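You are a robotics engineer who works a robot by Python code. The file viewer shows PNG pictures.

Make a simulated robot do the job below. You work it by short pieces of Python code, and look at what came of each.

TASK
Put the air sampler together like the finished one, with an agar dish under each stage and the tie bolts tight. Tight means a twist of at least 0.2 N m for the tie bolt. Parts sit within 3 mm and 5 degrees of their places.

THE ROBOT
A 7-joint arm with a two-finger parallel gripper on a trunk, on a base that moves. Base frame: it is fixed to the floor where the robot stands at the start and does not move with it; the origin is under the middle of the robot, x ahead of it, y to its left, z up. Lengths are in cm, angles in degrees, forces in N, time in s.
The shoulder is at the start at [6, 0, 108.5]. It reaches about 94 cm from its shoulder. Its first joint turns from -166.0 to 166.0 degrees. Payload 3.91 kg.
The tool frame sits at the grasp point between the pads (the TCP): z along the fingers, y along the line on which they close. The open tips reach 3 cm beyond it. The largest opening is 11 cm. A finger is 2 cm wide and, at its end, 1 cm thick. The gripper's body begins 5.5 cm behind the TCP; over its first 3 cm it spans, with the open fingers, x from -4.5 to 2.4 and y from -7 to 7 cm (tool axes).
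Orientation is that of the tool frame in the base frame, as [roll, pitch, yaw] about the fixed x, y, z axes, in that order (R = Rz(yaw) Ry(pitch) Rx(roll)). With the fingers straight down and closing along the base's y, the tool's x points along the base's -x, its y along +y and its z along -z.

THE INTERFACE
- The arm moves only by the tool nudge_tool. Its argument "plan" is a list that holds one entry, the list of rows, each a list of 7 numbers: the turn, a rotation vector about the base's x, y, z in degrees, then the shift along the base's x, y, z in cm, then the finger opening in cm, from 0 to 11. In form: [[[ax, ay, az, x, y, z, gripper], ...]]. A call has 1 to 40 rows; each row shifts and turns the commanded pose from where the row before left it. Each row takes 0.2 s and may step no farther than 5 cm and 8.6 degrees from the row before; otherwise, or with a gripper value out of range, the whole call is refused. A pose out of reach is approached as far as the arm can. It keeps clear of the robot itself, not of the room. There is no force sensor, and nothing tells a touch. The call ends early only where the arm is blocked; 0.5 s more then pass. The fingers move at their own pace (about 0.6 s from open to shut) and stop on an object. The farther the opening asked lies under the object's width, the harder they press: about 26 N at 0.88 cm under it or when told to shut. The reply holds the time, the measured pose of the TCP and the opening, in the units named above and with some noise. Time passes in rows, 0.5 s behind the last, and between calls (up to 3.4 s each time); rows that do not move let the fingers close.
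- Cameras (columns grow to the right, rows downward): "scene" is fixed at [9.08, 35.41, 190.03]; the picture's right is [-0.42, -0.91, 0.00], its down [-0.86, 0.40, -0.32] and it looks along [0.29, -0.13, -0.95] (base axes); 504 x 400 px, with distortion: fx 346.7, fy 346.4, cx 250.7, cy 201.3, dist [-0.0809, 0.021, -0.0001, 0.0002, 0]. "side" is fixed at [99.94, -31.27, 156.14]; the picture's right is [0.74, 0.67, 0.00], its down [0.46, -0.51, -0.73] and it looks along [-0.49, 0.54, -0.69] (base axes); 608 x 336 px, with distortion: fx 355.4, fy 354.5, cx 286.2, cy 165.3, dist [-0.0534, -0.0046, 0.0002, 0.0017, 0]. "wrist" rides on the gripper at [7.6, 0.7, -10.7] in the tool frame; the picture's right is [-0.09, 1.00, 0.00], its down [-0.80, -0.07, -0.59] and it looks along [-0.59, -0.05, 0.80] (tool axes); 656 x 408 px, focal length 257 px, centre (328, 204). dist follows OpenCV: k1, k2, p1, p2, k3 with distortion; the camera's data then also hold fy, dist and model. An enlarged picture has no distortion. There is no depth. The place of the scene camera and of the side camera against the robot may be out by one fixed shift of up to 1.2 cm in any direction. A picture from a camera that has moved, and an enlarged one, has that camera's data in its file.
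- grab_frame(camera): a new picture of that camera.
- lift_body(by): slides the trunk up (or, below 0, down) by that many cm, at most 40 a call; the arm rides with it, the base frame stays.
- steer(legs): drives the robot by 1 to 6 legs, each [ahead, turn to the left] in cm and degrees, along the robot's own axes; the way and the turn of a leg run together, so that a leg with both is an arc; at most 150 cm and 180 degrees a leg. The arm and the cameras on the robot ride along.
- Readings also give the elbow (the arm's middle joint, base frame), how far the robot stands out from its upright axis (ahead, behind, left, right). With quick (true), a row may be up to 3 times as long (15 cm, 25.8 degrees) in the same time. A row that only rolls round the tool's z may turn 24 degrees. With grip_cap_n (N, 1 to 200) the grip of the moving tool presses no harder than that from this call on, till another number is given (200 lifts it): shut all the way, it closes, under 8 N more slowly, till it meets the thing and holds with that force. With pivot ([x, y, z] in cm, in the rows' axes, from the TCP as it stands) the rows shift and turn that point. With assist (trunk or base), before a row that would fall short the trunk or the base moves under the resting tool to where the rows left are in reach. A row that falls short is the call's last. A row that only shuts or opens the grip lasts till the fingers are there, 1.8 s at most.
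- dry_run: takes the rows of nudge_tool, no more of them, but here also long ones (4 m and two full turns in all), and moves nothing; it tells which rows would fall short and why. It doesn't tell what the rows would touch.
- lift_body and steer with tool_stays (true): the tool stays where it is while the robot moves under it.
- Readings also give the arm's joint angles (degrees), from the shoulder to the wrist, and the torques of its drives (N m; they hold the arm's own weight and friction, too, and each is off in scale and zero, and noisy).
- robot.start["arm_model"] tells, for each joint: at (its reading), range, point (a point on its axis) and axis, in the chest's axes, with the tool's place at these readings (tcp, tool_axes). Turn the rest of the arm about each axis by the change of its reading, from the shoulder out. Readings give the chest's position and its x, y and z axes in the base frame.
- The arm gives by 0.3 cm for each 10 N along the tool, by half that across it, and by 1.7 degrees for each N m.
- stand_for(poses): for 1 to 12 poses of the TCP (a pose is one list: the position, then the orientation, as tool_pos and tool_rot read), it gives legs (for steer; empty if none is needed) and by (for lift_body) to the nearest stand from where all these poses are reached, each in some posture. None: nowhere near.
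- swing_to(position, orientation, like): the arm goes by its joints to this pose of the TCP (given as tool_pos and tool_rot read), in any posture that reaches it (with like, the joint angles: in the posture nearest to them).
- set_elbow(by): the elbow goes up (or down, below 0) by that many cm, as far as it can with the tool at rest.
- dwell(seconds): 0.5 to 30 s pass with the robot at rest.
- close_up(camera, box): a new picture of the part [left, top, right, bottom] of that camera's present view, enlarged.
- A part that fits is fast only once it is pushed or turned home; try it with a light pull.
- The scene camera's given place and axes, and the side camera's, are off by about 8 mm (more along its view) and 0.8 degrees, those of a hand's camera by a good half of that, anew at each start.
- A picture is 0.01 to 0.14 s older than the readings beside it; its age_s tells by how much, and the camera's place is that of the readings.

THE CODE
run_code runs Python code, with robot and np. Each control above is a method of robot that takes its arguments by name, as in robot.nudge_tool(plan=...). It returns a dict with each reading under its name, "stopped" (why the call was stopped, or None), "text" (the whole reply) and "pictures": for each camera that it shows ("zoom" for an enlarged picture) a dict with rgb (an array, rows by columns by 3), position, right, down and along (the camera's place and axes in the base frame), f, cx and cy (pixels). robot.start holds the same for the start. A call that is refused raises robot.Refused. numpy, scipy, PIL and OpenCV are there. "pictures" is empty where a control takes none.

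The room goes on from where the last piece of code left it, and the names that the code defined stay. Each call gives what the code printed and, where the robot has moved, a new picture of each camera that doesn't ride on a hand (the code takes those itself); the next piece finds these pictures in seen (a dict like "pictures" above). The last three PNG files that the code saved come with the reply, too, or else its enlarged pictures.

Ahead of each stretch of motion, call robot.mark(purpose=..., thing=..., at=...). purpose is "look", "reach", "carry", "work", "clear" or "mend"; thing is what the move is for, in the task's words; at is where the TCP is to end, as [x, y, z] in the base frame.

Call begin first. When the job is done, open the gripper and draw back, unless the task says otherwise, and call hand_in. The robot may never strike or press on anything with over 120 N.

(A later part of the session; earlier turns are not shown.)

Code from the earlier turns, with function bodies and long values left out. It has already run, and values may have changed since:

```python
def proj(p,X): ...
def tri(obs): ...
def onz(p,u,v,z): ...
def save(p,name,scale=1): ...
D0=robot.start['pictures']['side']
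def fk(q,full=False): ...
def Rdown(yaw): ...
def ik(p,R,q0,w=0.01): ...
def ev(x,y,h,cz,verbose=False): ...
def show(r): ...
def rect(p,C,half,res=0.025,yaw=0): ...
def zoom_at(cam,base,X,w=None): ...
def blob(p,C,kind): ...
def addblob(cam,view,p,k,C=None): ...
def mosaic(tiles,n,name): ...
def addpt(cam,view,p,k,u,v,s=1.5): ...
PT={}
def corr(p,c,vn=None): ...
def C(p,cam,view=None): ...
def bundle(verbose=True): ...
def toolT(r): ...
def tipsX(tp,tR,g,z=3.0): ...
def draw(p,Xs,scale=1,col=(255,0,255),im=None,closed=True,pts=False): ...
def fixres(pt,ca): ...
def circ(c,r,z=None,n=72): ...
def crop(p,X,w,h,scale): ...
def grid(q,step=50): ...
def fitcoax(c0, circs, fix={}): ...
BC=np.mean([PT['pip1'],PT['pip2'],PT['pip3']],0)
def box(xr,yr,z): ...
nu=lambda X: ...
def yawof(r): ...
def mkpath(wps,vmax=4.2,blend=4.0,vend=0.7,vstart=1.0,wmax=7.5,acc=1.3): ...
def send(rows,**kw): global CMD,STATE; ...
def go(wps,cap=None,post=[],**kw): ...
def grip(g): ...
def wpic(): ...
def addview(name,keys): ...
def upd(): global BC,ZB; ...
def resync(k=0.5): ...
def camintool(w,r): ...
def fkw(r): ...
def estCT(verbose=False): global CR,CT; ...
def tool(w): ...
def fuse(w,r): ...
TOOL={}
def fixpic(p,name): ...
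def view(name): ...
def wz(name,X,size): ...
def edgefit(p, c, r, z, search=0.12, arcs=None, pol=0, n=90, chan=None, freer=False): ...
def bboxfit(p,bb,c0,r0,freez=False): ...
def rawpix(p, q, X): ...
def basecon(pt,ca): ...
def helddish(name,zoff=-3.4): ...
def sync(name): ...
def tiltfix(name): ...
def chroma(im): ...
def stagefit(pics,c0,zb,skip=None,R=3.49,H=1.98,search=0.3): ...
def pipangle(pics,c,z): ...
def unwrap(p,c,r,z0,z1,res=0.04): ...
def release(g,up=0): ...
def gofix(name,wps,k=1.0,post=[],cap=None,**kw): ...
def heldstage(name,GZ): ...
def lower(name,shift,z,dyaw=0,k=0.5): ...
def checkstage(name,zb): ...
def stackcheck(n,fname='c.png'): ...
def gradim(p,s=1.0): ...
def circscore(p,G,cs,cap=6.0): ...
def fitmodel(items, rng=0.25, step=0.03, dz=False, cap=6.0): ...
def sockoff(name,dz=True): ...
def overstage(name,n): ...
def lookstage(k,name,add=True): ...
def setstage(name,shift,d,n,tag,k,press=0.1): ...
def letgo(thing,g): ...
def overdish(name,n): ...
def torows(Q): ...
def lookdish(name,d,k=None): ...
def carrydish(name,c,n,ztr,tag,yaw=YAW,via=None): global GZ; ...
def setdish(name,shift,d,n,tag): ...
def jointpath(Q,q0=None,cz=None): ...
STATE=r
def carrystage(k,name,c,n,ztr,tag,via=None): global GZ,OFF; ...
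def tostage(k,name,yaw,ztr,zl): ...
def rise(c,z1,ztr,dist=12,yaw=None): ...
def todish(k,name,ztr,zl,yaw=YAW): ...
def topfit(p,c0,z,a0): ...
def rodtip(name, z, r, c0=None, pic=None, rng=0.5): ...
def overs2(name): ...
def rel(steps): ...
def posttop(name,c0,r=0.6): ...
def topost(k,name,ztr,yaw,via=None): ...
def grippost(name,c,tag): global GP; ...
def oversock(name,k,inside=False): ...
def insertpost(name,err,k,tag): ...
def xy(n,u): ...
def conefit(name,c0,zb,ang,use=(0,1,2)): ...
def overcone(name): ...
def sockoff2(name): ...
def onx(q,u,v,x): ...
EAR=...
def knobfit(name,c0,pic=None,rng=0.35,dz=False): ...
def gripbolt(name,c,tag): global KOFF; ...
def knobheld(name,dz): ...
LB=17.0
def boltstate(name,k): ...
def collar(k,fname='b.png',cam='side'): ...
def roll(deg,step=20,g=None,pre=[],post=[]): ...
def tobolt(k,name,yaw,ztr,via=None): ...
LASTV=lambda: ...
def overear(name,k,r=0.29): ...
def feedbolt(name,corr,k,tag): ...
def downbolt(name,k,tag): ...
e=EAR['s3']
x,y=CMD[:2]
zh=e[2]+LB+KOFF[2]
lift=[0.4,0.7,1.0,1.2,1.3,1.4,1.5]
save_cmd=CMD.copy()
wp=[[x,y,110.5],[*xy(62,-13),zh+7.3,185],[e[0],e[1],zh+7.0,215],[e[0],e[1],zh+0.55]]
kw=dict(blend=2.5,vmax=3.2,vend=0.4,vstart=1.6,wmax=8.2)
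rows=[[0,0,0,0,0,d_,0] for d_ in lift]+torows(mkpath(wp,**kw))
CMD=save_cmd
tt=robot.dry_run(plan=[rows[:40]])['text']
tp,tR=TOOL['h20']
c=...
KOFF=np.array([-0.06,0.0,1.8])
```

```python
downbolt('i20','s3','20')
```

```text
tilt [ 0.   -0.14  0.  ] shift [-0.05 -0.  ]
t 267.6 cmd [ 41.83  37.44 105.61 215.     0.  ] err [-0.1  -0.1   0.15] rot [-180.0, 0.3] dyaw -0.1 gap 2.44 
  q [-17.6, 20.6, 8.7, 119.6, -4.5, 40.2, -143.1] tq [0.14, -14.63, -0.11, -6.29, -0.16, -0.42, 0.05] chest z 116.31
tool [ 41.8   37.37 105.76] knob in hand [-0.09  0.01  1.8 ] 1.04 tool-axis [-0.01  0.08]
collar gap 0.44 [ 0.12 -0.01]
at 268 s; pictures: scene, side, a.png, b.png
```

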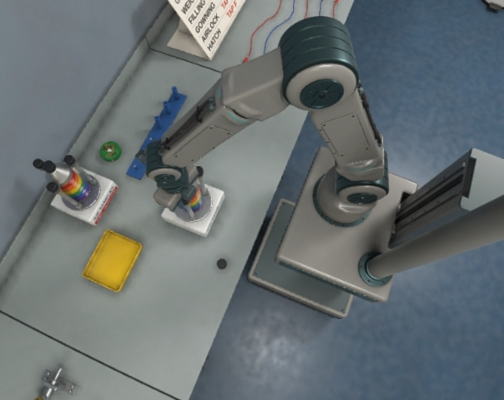

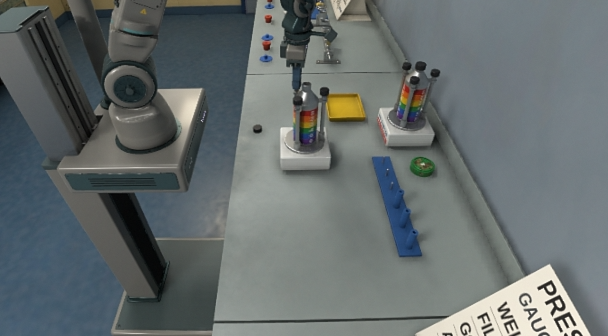

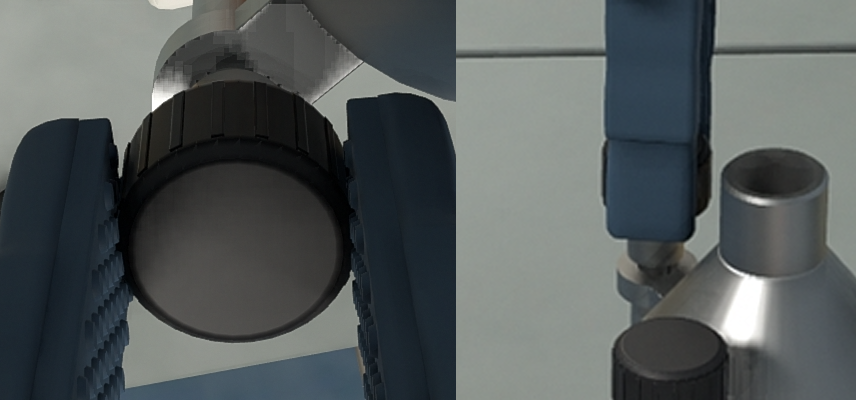

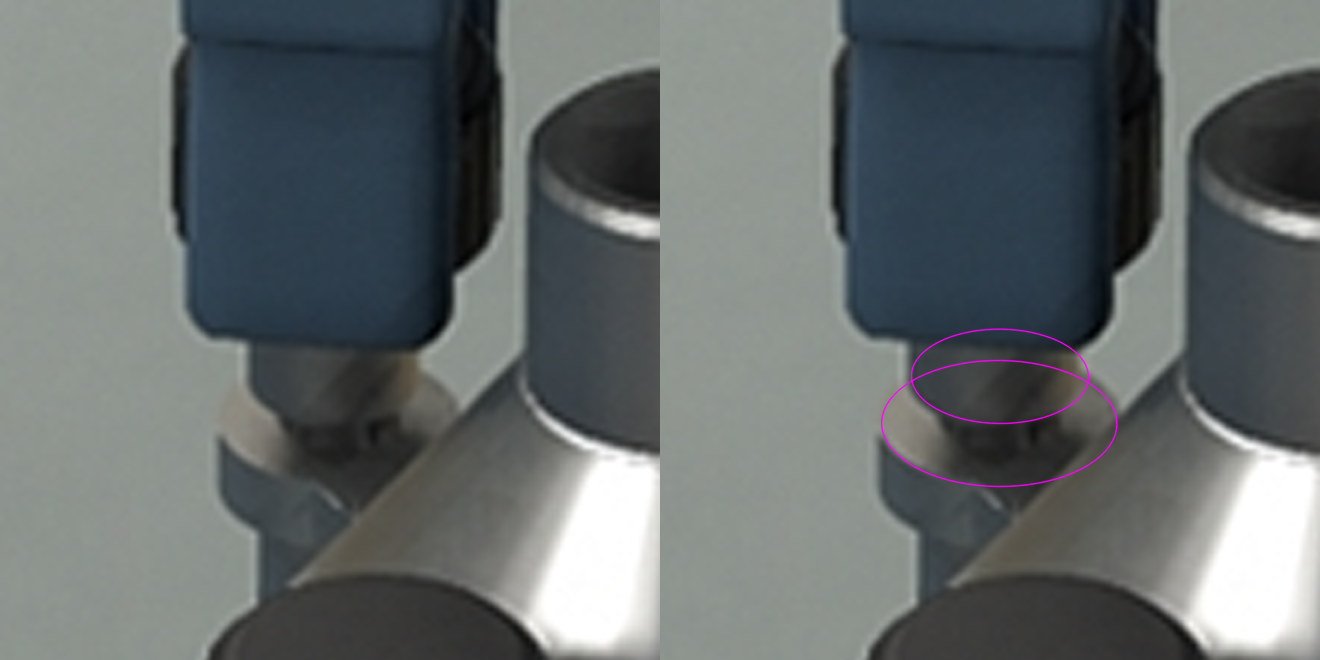

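```python
def rollrows(deg,g,step=20):
    n=max(2,int(np.ceil(abs(deg)/step))+1);w=np.ones(n);w[0]=w[-1]=0.5;w=w/w.sum()*deg
    return [[0,0,float(a),0,0,0,g] for a in w]
robot.mark(purpose='work',thing='tie bolt',at=[CMD[0],CMD[1],CMD[2]])
print(STATE['text'].split('joints allow')[1][:50])
rows=rollrows(-360,0)
pv=(TOOL['j20'][1]@[-0.07,0,0]).tolist()
try:
    tt=robot.dry_run(plan=[rows],pivot=pv)['text']
except Exception as ex:
    print(ex);tt=robot.dry_run(plan=[rows])['text']
print(tt);assert tt.startswith('every')
try: r=send(rows,pivot=pv)
except robot.Refused as ex:
    print('refused',ex);r=send(rows)
print(r['text'].split('joints allow')[1][:50],r['elbow'])
boltstate('m20','s3');collar('s3')
```

```text
a turn about the tool's z of: [360.0, -80.0]
trun
every row is in reach
t 271.8 cmd [  41.83   37.44  105.61 -145.      0.  ] err [-0.16 -0.11  0.1 ] rot [-180.0, 0.2] dyaw 0.0 gap 2.44 
  q [-79.7, 43.5, -72.4, 119.7, 51.2, 57.4, 167.0] tq [-0.26, -14.48, -7.12, -6.68, 0.54, -0.25, 0.01] chest z 116.28
 a turn about the tool's z of: [20.0, -360.0]
trun [14.58, 23.32, 143.18]
tool [ 41.78  37.37 105.69] knob in hand [-0.09  0.01  1.8 ] 1.03 tool-axis [-0.03  0.07]
collar gap 0.30 [0.09 0.03]
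at 272 s; pictures: scene, side, a.png, b.png
```

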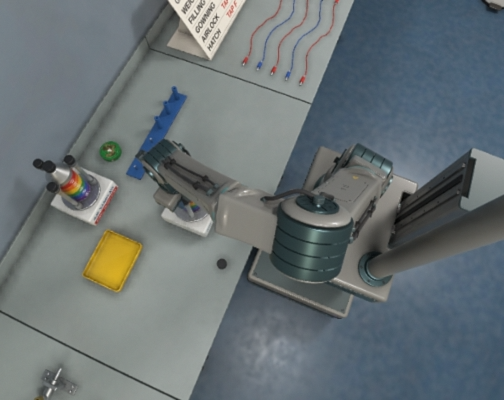

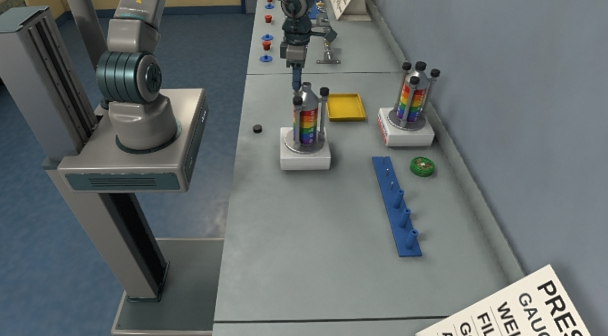

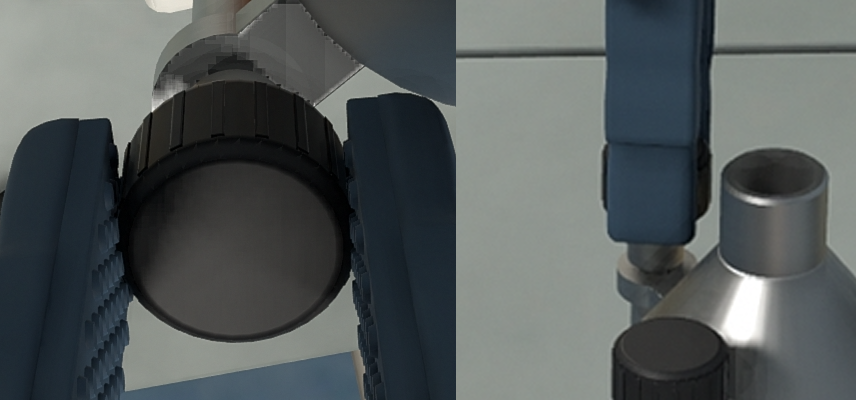

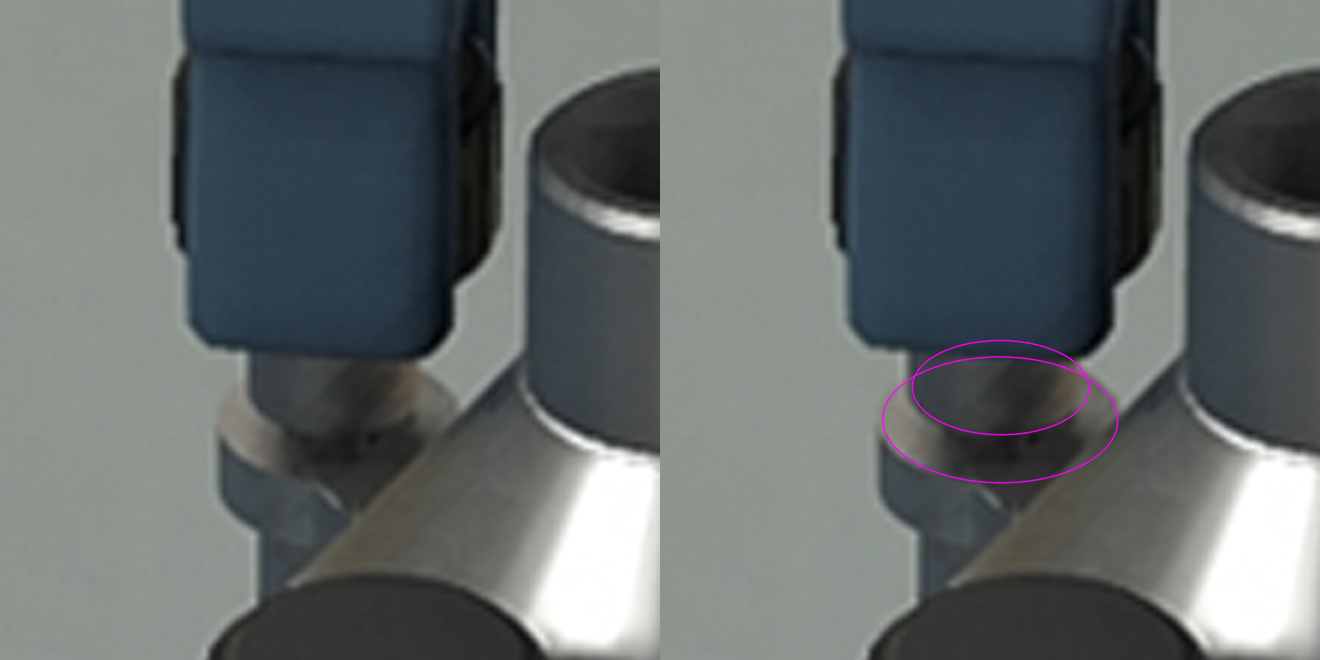

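```python
def knobfree(name,k,ztop):
    view(name);c,sc,q=knobfit(name,np.r_[PT[k][:2],ztop],rng=0.25)
    tp,tR=TOOL[name];print('knob',c,round(sc,2),'in tool',tR.T@(c-tp));return c,q
view('m20');tp,tR=TOOL['m20'];off=tR@[-0.08,0,0]
robot.mark(purpose='work',thing='tie bolt',at=[CMD[0],CMD[1],105.85])
pre=[[0,0,0,float(off[0]),float(off[1]),0.22,3.4],[0,0,0,0,0,0,3.4]]
rows=pre+rollrows(390,3.4,23)
tt=robot.dry_run(plan=[rows])['text'];print(tt);assert tt.startswith('every')
r=send(rows);print(r['text'].split('joints allow')[1][:50],r['elbow'])
KT={'s3':103.86,'s1':103.86,'s2':103.87}
c,q=knobfree('o20','s3',KT['s3']);save(draw(q,[circ(c-[0,0,0.1],1.3)],1.5),'a.png');collar('s3')
```

```text
every row is in reach
t 276.1 cmd [ 41.76  37.4  105.83 245.     3.4 ] err [-0.02 -0.1   0.04] rot [179.7, 0.0] dyaw 0.1 gap 3.35 
  q [-11.1, 21.0, 16.7, 119.8, -9.5, 40.5, -168.5] tq [0.45, -14.73, 0.28, -6.73, -0.08, 0.09, 0.02] chest z 116.3
 a turn about the tool's z of: [360.0, -50.0]
trun [34.82, 12.89, 150.67]
knob [ 41.72  37.24 103.86] 0.99 in tool [-0.1   0.03  1.96]
collar gap 0.29 [0.09 0.03]
at 276 s; pictures: scene, side, a.png, b.png
```

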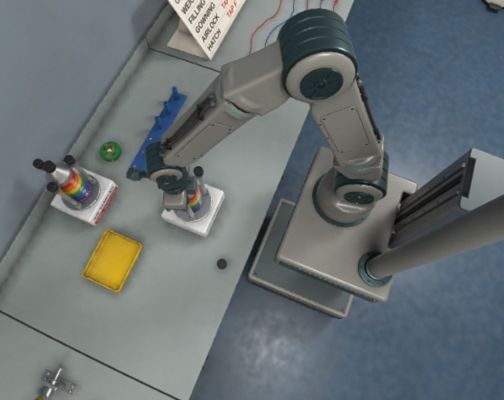

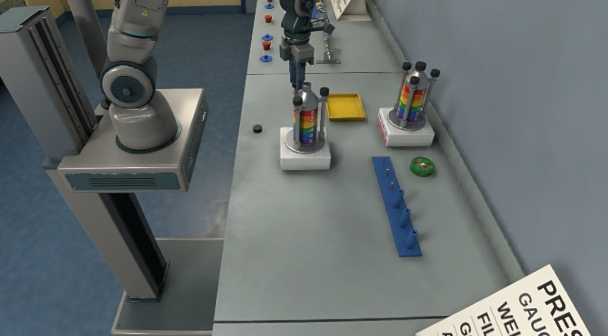

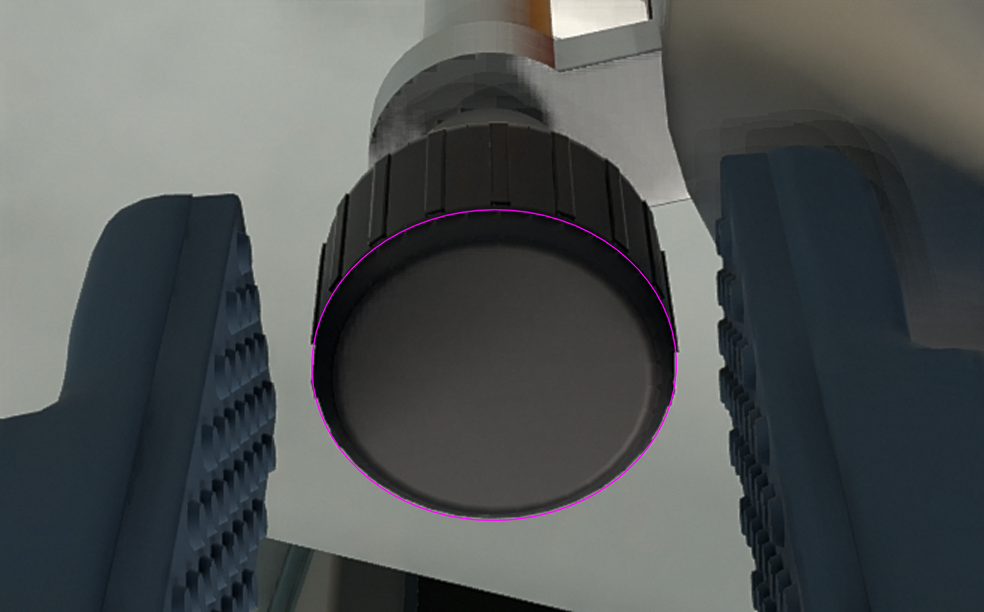

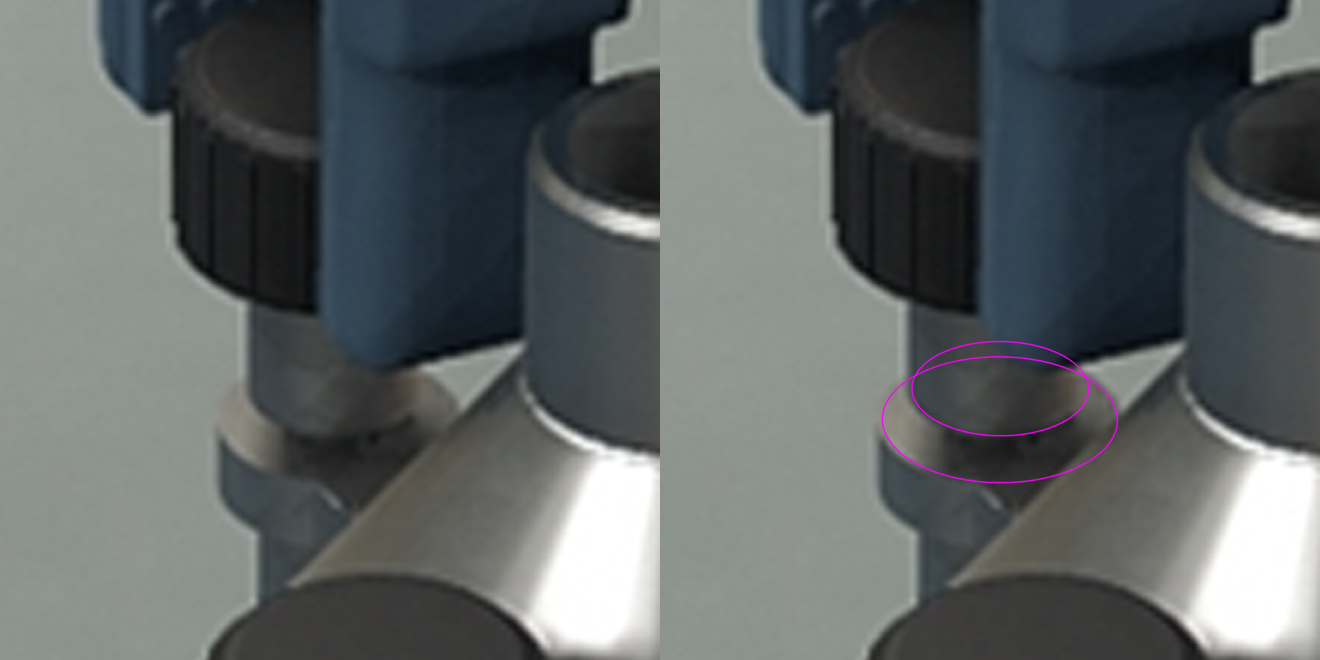

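```python
def stroke(name,c,deg,dz=0.0,k=0.7,step=21):
    tp=TOOL[name][0];sh=(c[:2]-tp[:2])*k
    g=round(float(CMD[4]),2)
    rows=[[0,0,0,float(sh[0]),float(sh[1]),dz,g],grip(0),grip(0)]+rollrows(deg,0,step)
    tt=robot.dry_run(plan=[rows])['text'];assert tt.startswith('every'),tt
    r=send(rows);print(r['text'].split('joints allow')[1][:50]);return r
stroke('o20',c,-390,dz=-0.05)
view('p20');print(TOOL['p20'][0]);collar('s3')
```

```text
t 281.4 cmd [  41.76   37.32  105.78 -145.      0.  ] err [-0.03  0.1  -0.06] rot [-179.8, -0.1] dyaw -0.5 gap 2.46 
  q [-79.8, 42.6, -71.9, 120.0, 50.6, 56.5, 167.9] tq [-0.53, -15.35, -7.3, -6.56, 0.46, -0.04, 0.01] chest z 116.24
 a turn about the tool's z of: [20.0, -360.0]
trun
[ 41.72  37.39 105.71]
collar gap 0.20 [ 0.08 -0.03]
at 281 s; pictures: scene, side, b.png
```

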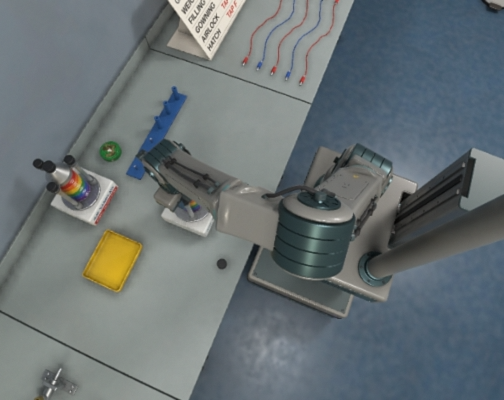

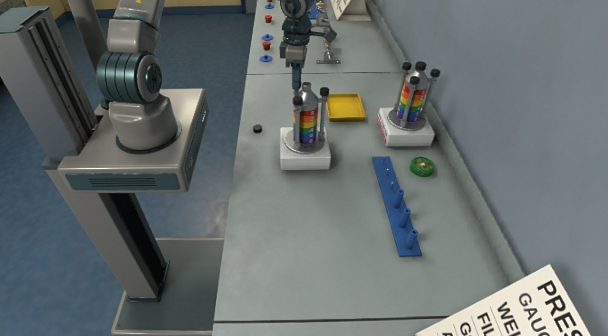

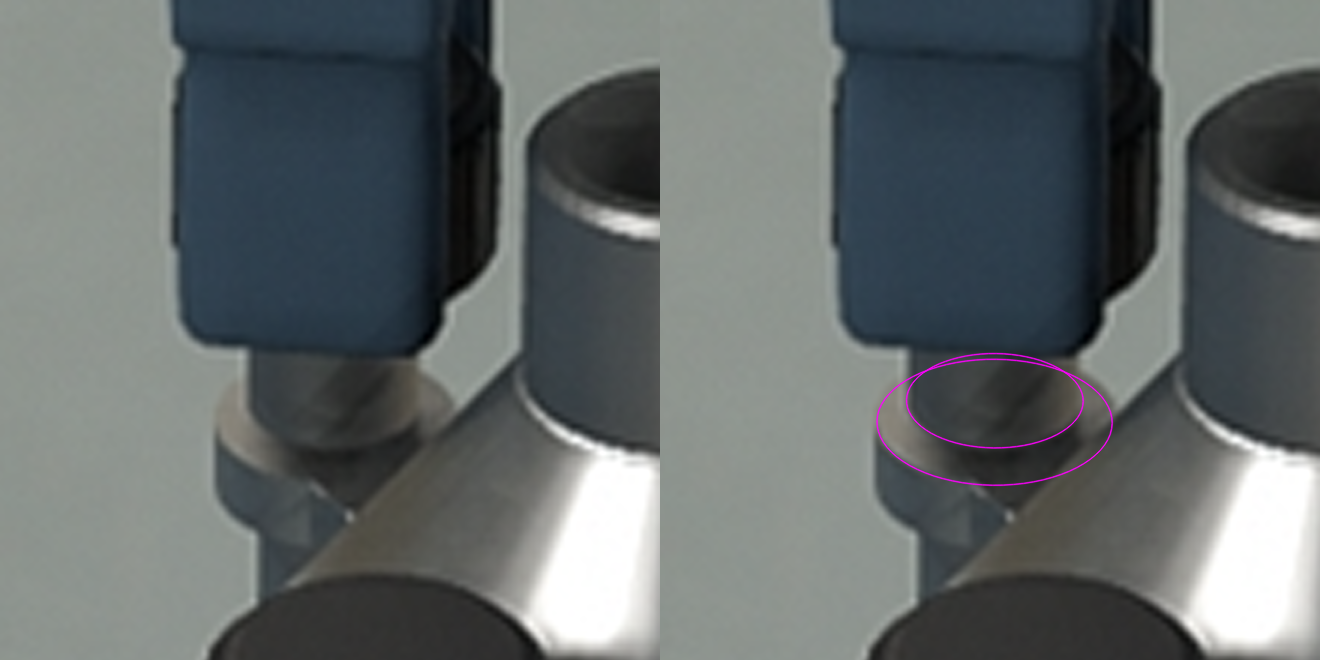

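```python
def windback(deg,dz=0.0,g=3.4):
    rows=[[0,0,0,0,0,dz,g],grip(g)]+rollrows(deg,g,23)
    tt=robot.dry_run(plan=[rows])['text'];assert tt.startswith('every'),tt
    return send(rows)
def stroke(name,c,deg,dz=0.0,k=0.7,step=21,gc=0):
    tp=TOOL[name][0];sh=(c[:2]-tp[:2])*k
    g=round(float(CMD[4]),2)
    rows=[[0,0,0,float(sh[0]),float(sh[1]),dz,g],grip(gc),grip(gc)]+rollrows(deg,gc,step)
    tt=robot.dry_run(plan=[rows])['text'];assert tt.startswith('every'),tt
    r=send(rows);print(r['text'].split('joints allow')[1][:50]);return r
windback(390,0.05)
KT['s3']=103.75
c,q=knobfree('q20','s3',KT['s3'])
stroke('q20',c,-390,dz=-0.12,gc=2.1)
view('s20');print(TOOL['s20'][0]);collar('s3')
```

```text
t 286.0 cmd [ 41.76  37.32 105.83 245.     3.4 ] err [ 0.    0.05 -0.01] rot [179.9, -0.1] dyaw -0.1 gap 3.34 
  q [-11.9, 20.9, 15.5, 119.7, -8.5, 40.4, -169.5] tq [-0.16, -14.7, -0.08, -6.49, -0.02, 0.09, 0.02] chest z 116.29
knob [ 41.77  37.31 103.75] 0.97 in tool [-0.13 -0.01  2.06]
t 291.2 cmd [  41.71   37.24  105.71 -145.      2.1 ] err [ 0.16  0.05 -0.09] rot [-179.9, -0.1] dyaw -0.7 gap 2.49 
  q [-79.8, 42.7, -71.9, 120.3, 50.8, 56.3, 167.9] tq [-0.69, -15.06, -6.8, -4.95, -0.19, 0.68, -0.01] chest z 116.45
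 a turn about the tool's z of: [20.0, -360.0]
trun
[ 41.75  37.22 105.7 ]
collar gap 0.11 [ 0.08 -0.03]
at 291 s; pictures: scene, side, b.png
```

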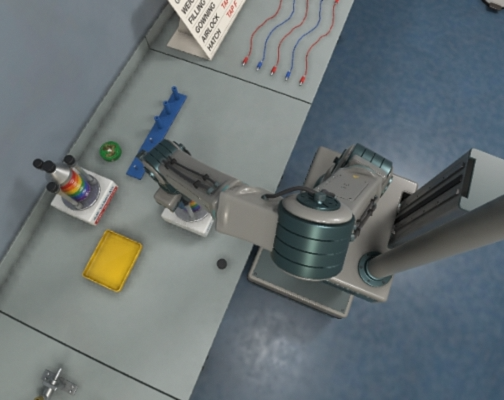

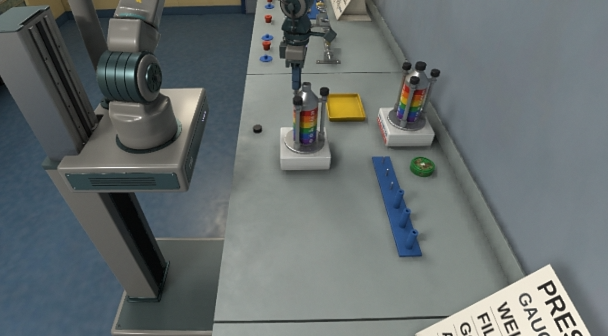

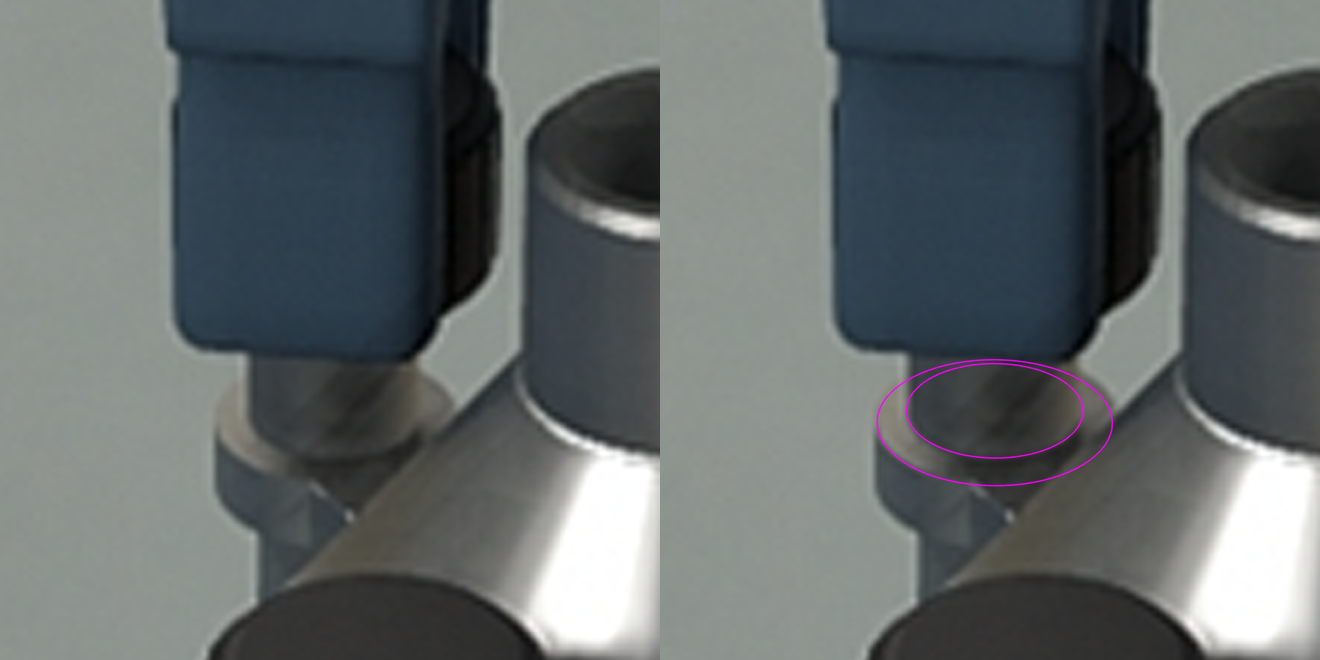

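```python
import inspect
print(STATE['text'])
boltstate('s3x','s3')
g=collar('s3')
print(TOOL['s3x'][0], PT['s3'], EAR['s3'], KT)
```

```text
time: 291.2
tool_pos: [41.87, 37.29, 105.62]
tool_rot: [-179.9, -0.1, 34.3]
finger_gap: 2.49
joint angles: [-79.8, 42.7, -71.9, 120.3, 50.8, 56.3, 167.9]
joint torques: [-0.69, -15.06, -6.8, -4.95, -0.19, 0.68, -0.01]
elbow: [14.34, 22.87, 143.63]
joints allow a turn about the tool's z of: [20.0, -360.0]
trunk travel left (down, up): [-60.9, 0.1]
robot x, y, heading: [21.49, -5.6, 42.4]
stands out: [54.2, 25.0, 33.7, 25.8]
chest position: [21.3, -5.63, 116.45]
chest axes: [[0.738, 0.6748, -0.0004], [-0.6748, 0.738, -0.0006], [-0.0001, 0.0007, 1.0]]
tool [ 41.75  37.22 105.7 ] knob in hand [0.14 0.02 1.8 ] 0.76 tool-axis [-0.06 -0.08]
collar gap 0.12 [ 0.11 -0.03]
[ 41.75  37.22 105.7 ] [41.81 37.3  88.84] [ 41.77  37.29 100.69] {'s3': 103.75, 's1': 103.86, 's2': 103.87}
at 291 s; pictures: a.png, b.png
```

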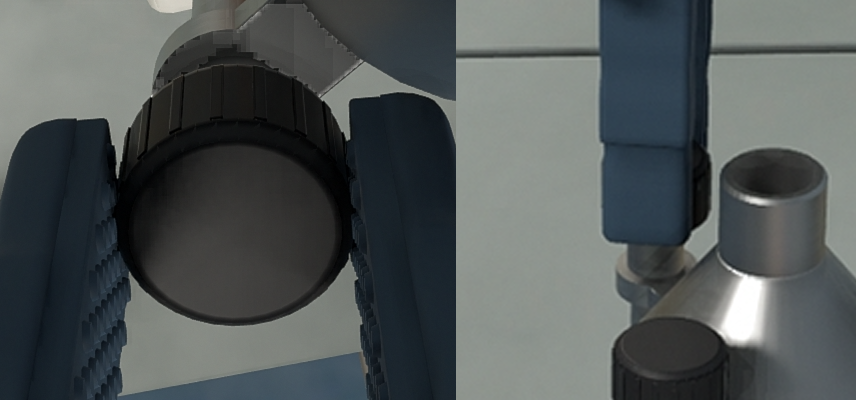

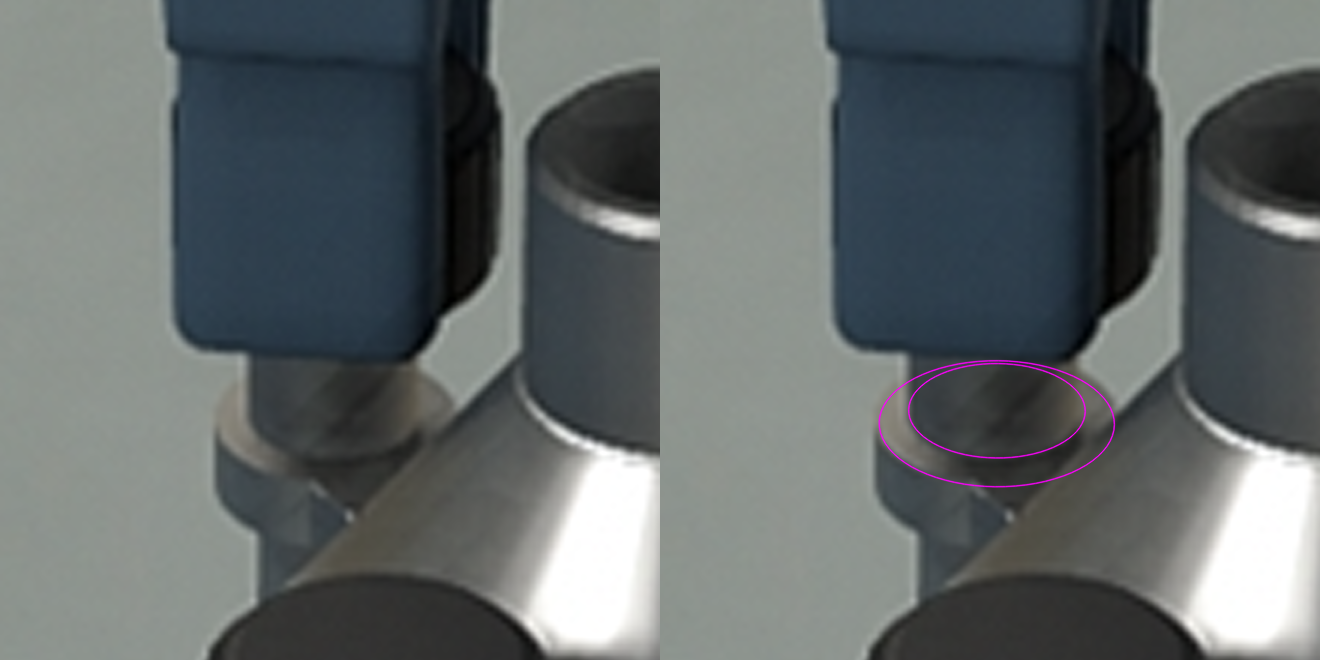

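```python
robot.mark(purpose='work',thing='tie bolt (left)',at=[41.77,37.30,105.6])
r=windback(390,dz=0.15)
c,q=knobfree('s3y','s3',103.62)
print(TOOL['s3y'][0])
save(draw(q,[circ(c[:2],1.3,103.52),circ(c[:2],1.3,102.2)]),'a.png')
```

```text
t 295.5 cmd [ 41.71  37.24 105.86 245.     3.4 ] err [-0.15  0.02  0.12] rot [179.9, -0.2] dyaw -0.1 gap 3.42 
  q [-13.6, 20.4, 13.9, 120.1, -7.9, 40.0, -169.9] tq [0.58, -14.49, -0.1, -6.21, -0.15, 0.1, 0.03] chest z 116.37
knob [ 41.67  37.31 103.62] 0.98 in tool [-0.05  0.07  2.32]
[ 41.62  37.38 105.94]
at 295 s; pictures: scene, side, a.png
```

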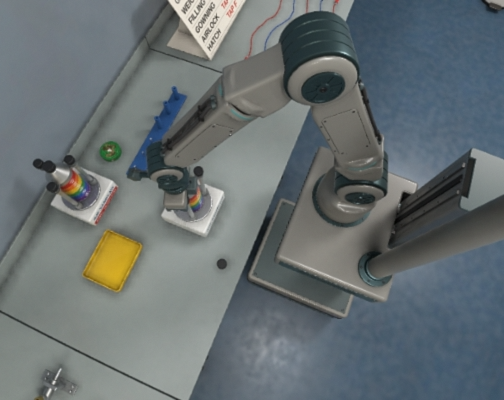

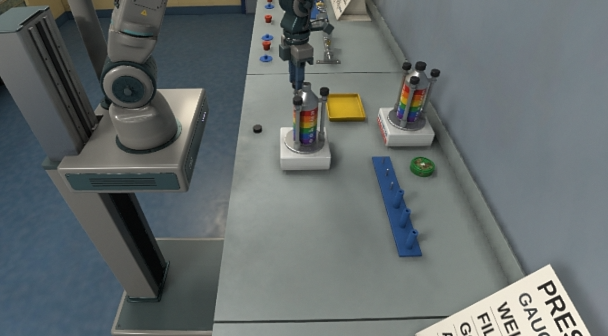

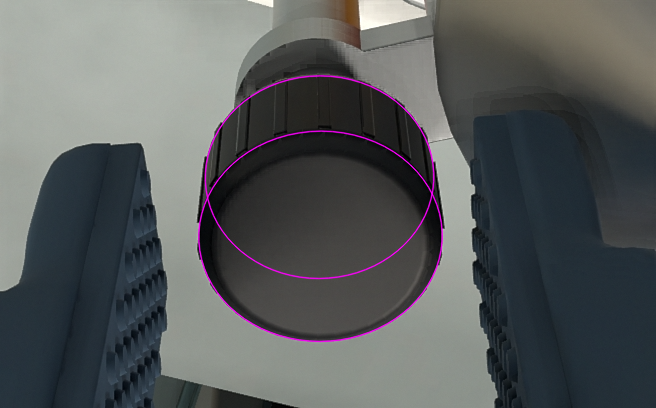

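```python
def regrip(sh,dz,gc=2.1):
    return [[0,0,0,float(sh[0]),float(sh[1]),dz*0.4,2.95],[0,0,0,0,0,dz*0.6,2.95],grip(2.95),grip(gc),grip(gc)]
def regrip(sh,dz,gc=2.1):
    return [[0,0,0,float(sh[0]),float(sh[1]),dz*0.5,2.95],[0,0,0,0,0,dz*0.5,2.95],grip(gc),grip(gc)]
robot.mark(purpose='work',thing='tie bolt (left)',at=[41.77,37.30,105.6])
rows=regrip([0.06,-0.03],-0.3)+rollrows(-170,2.1,21)
r=send(rows)
boltstate('s3z','s3');g=collar('s3')
```

```text
t 299.2 cmd [ 41.77  37.21 105.56  75.     2.1 ] err [-0.05  0.12  0.07] rot [179.8, -0.1] dyaw -0.7 gap 2.47 
  q [-39.3, 21.3, -16.7, 119.9, 9.6, 40.1, -15.5] tq [1.23, -14.26, -3.01, -5.28, -0.42, 0.63, 0.03] chest z 116.43
tool [ 41.78  37.44 105.6 ] knob in hand [0.17 0.03 1.8 ] 0.68 tool-axis [-0.03  0.14]
collar gap 0.06 [ 0.09 -0.03]
at 299 s; pictures: scene, side, a.png, b.png
```

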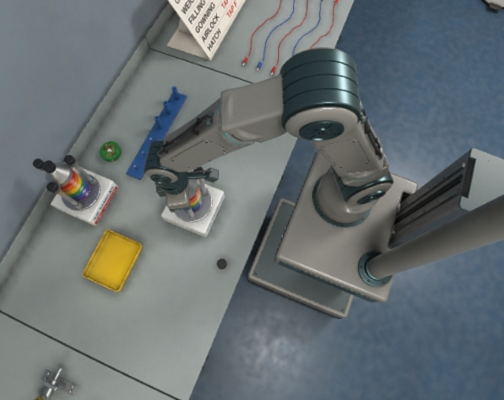

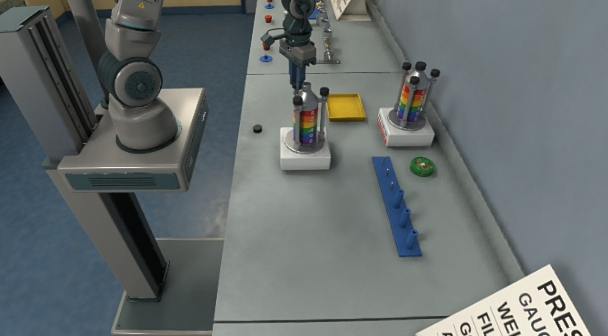

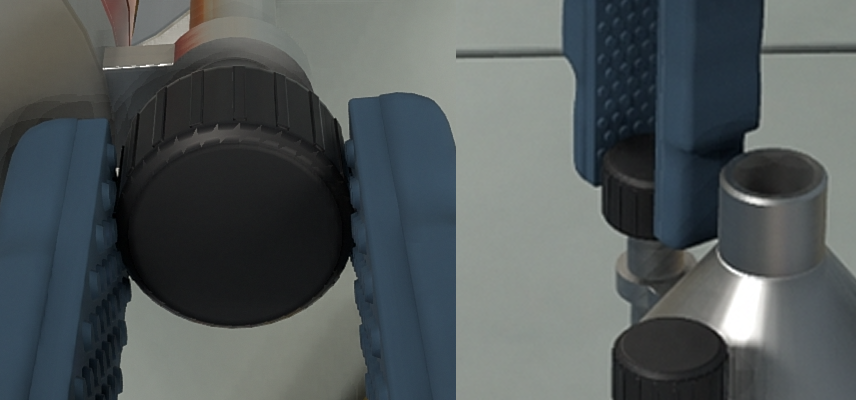

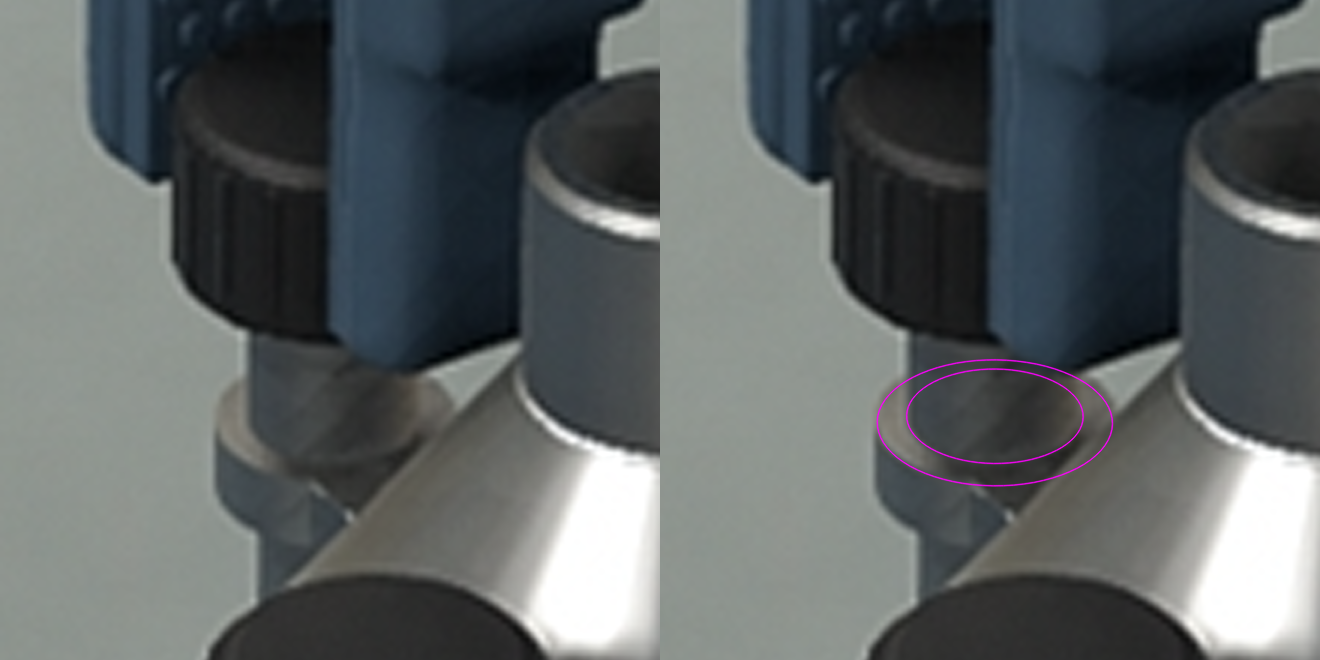

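```python
r=roll(-120,step=21)
g=collar('s3')
print([robot.grab_frame(camera='wrist').get('joint torques') for _ in range(3)])
```

```text
t 300.9 cmd [ 41.77  37.21 105.56 -45.     2.1 ] err [-0.    0.08 -0.02] rot [179.7, -0.2] dyaw -0.5 gap 2.47 
  q [-63.5, 27.1, -46.4, 120.4, 28.8, 43.5, 86.8] tq [-0.33, -13.53, -3.64, -4.65, -0.08, 0.63, 0.03] chest z 116.39
collar gap 1.07 [ 0.02 -0.06]
[None, None, None]
at 301 s; pictures: scene, side, b.png
```

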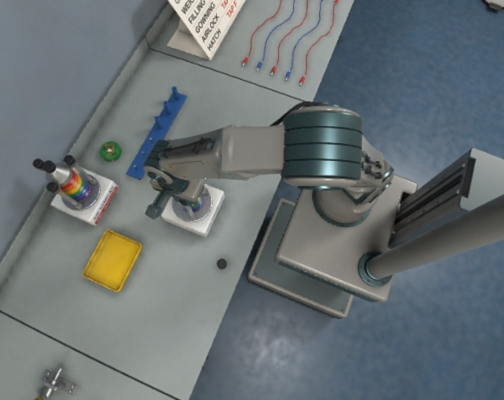

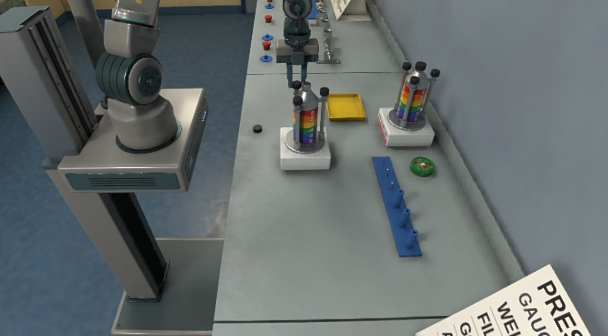

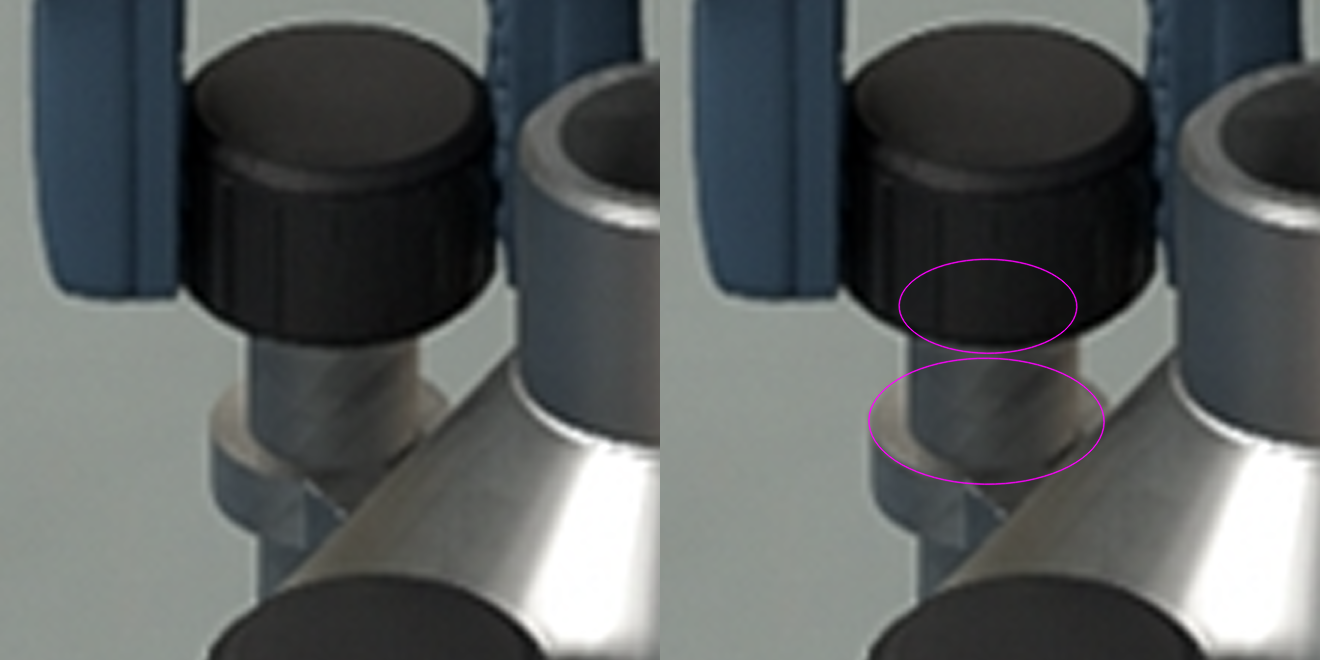

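```python
r=roll(-30,step=15)
boltstate('s3w','s3')
```

```text
t 301.8 cmd [ 41.77  37.21 105.56 -75.     2.1 ] err [-0.02  0.08 -0.02] rot [-180.0, -0.1] dyaw -0.4 gap 2.47 
  q [-68.3, 30.1, -53.1, 120.2, 34.1, 45.9, 112.0] tq [0.58, -13.95, -5.55, -5.38, -0.25, -0.11, 0.05] chest z 116.39
tool [ 41.74  37.35 105.54] knob in hand [0.12 0.03 1.8 ] 0.73 tool-axis [-0.06  0.06]
at 302 s; pictures: scene, side, a.png
```

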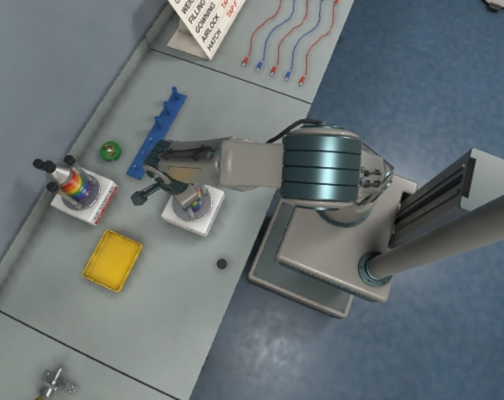

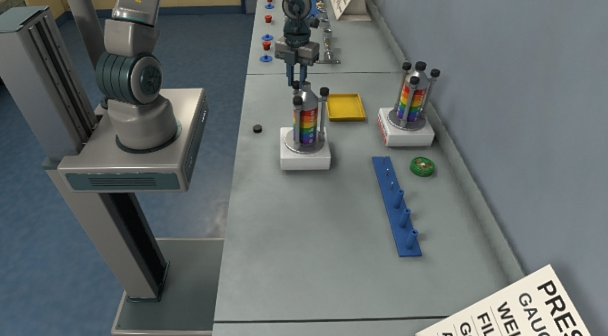

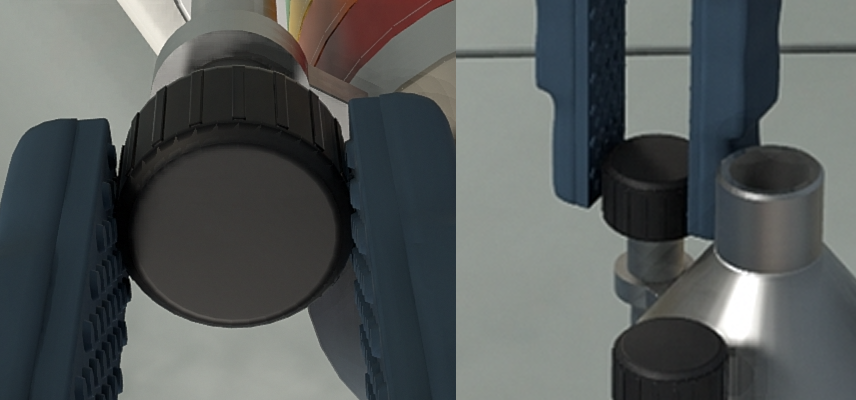

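```python
r=roll(-60,step=15)
boltstate('s3v','s3');g=collar('s3')
```

```text
t 303.1 cmd [  41.77   37.21  105.56 -135.      2.1 ] err [-0.05  0.08 -0.02] rot [-179.9, 0.0] dyaw -0.3 gap 2.47 
  q [-77.1, 38.5, -66.8, 120.2, 46.2, 52.8, 161.3] tq [1.41, -13.63, -6.93, -4.41, -0.67, 0.04, 0.08] chest z 116.3
tool [ 41.64  37.3  105.52] knob in hand [0.12 0.01 1.8 ] 0.87 tool-axis [-0.17  0.  ]
collar gap 0.09 [-0.04 -0.11]
at 303 s; pictures: scene, side, a.png, b.png
```

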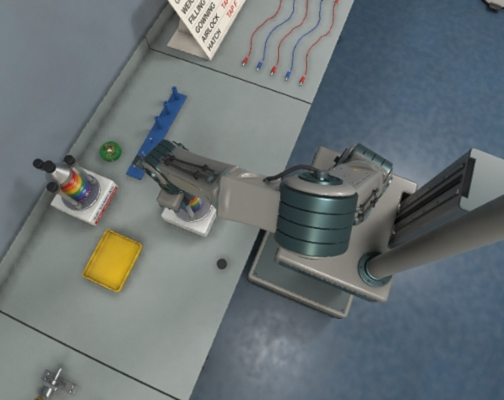

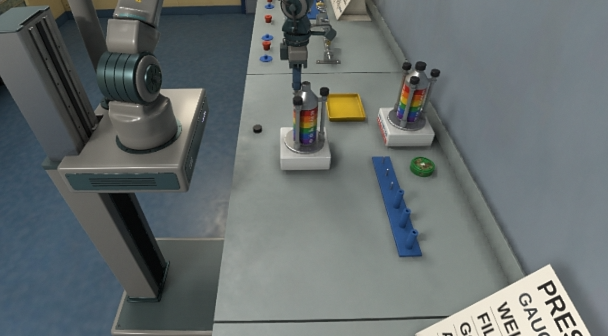

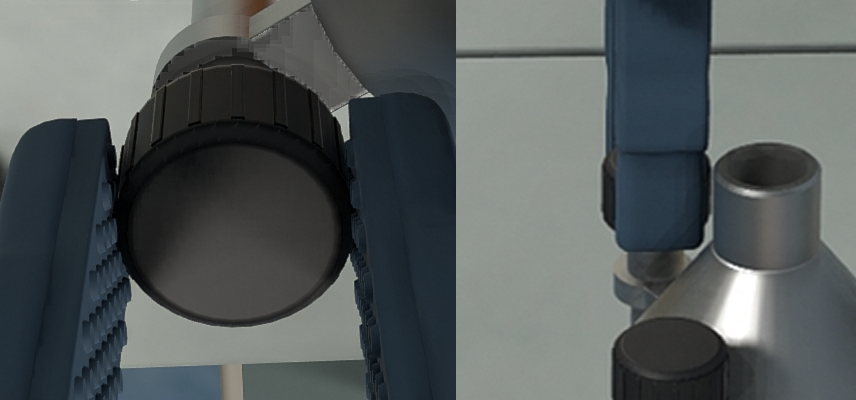

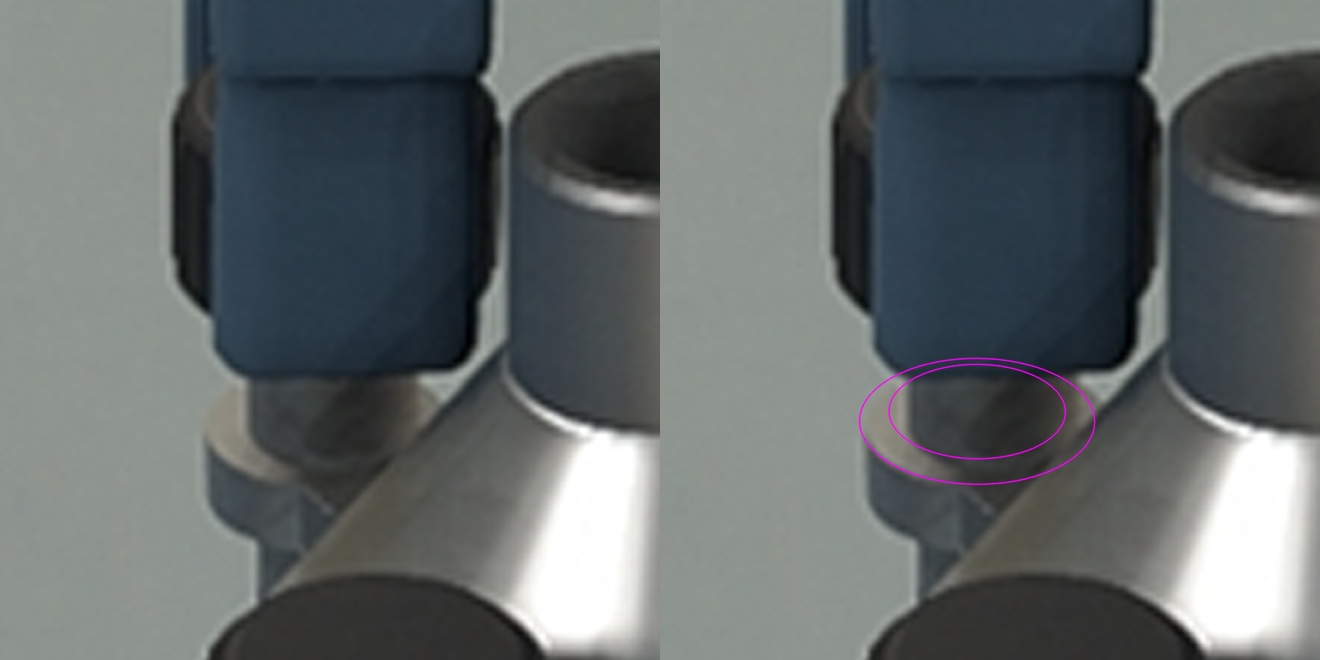

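```python
c=np.r_[BC[:2],97]
qs=C(zoom_at('side',D0,[BC[0],BC[1],101]),'side')
q2=C(zoom_at('side',D0,[BC[0],BC[1],92]),'side')
print(np.asarray(qs['rgb']).shape)
a=crop(qs,[BC[0],BC[1],101],260,220,2.5)['rgb'];b=crop(q2,[BC[0],BC[1],92],260,220,2.5)['rgb']
save(np.hstack([a,b]),'a.png')
w=wpic();save(w['rgb'],'b.png')
```

```text
(333, 608, 3)
at 303 s; pictures: a.png, b.png
```

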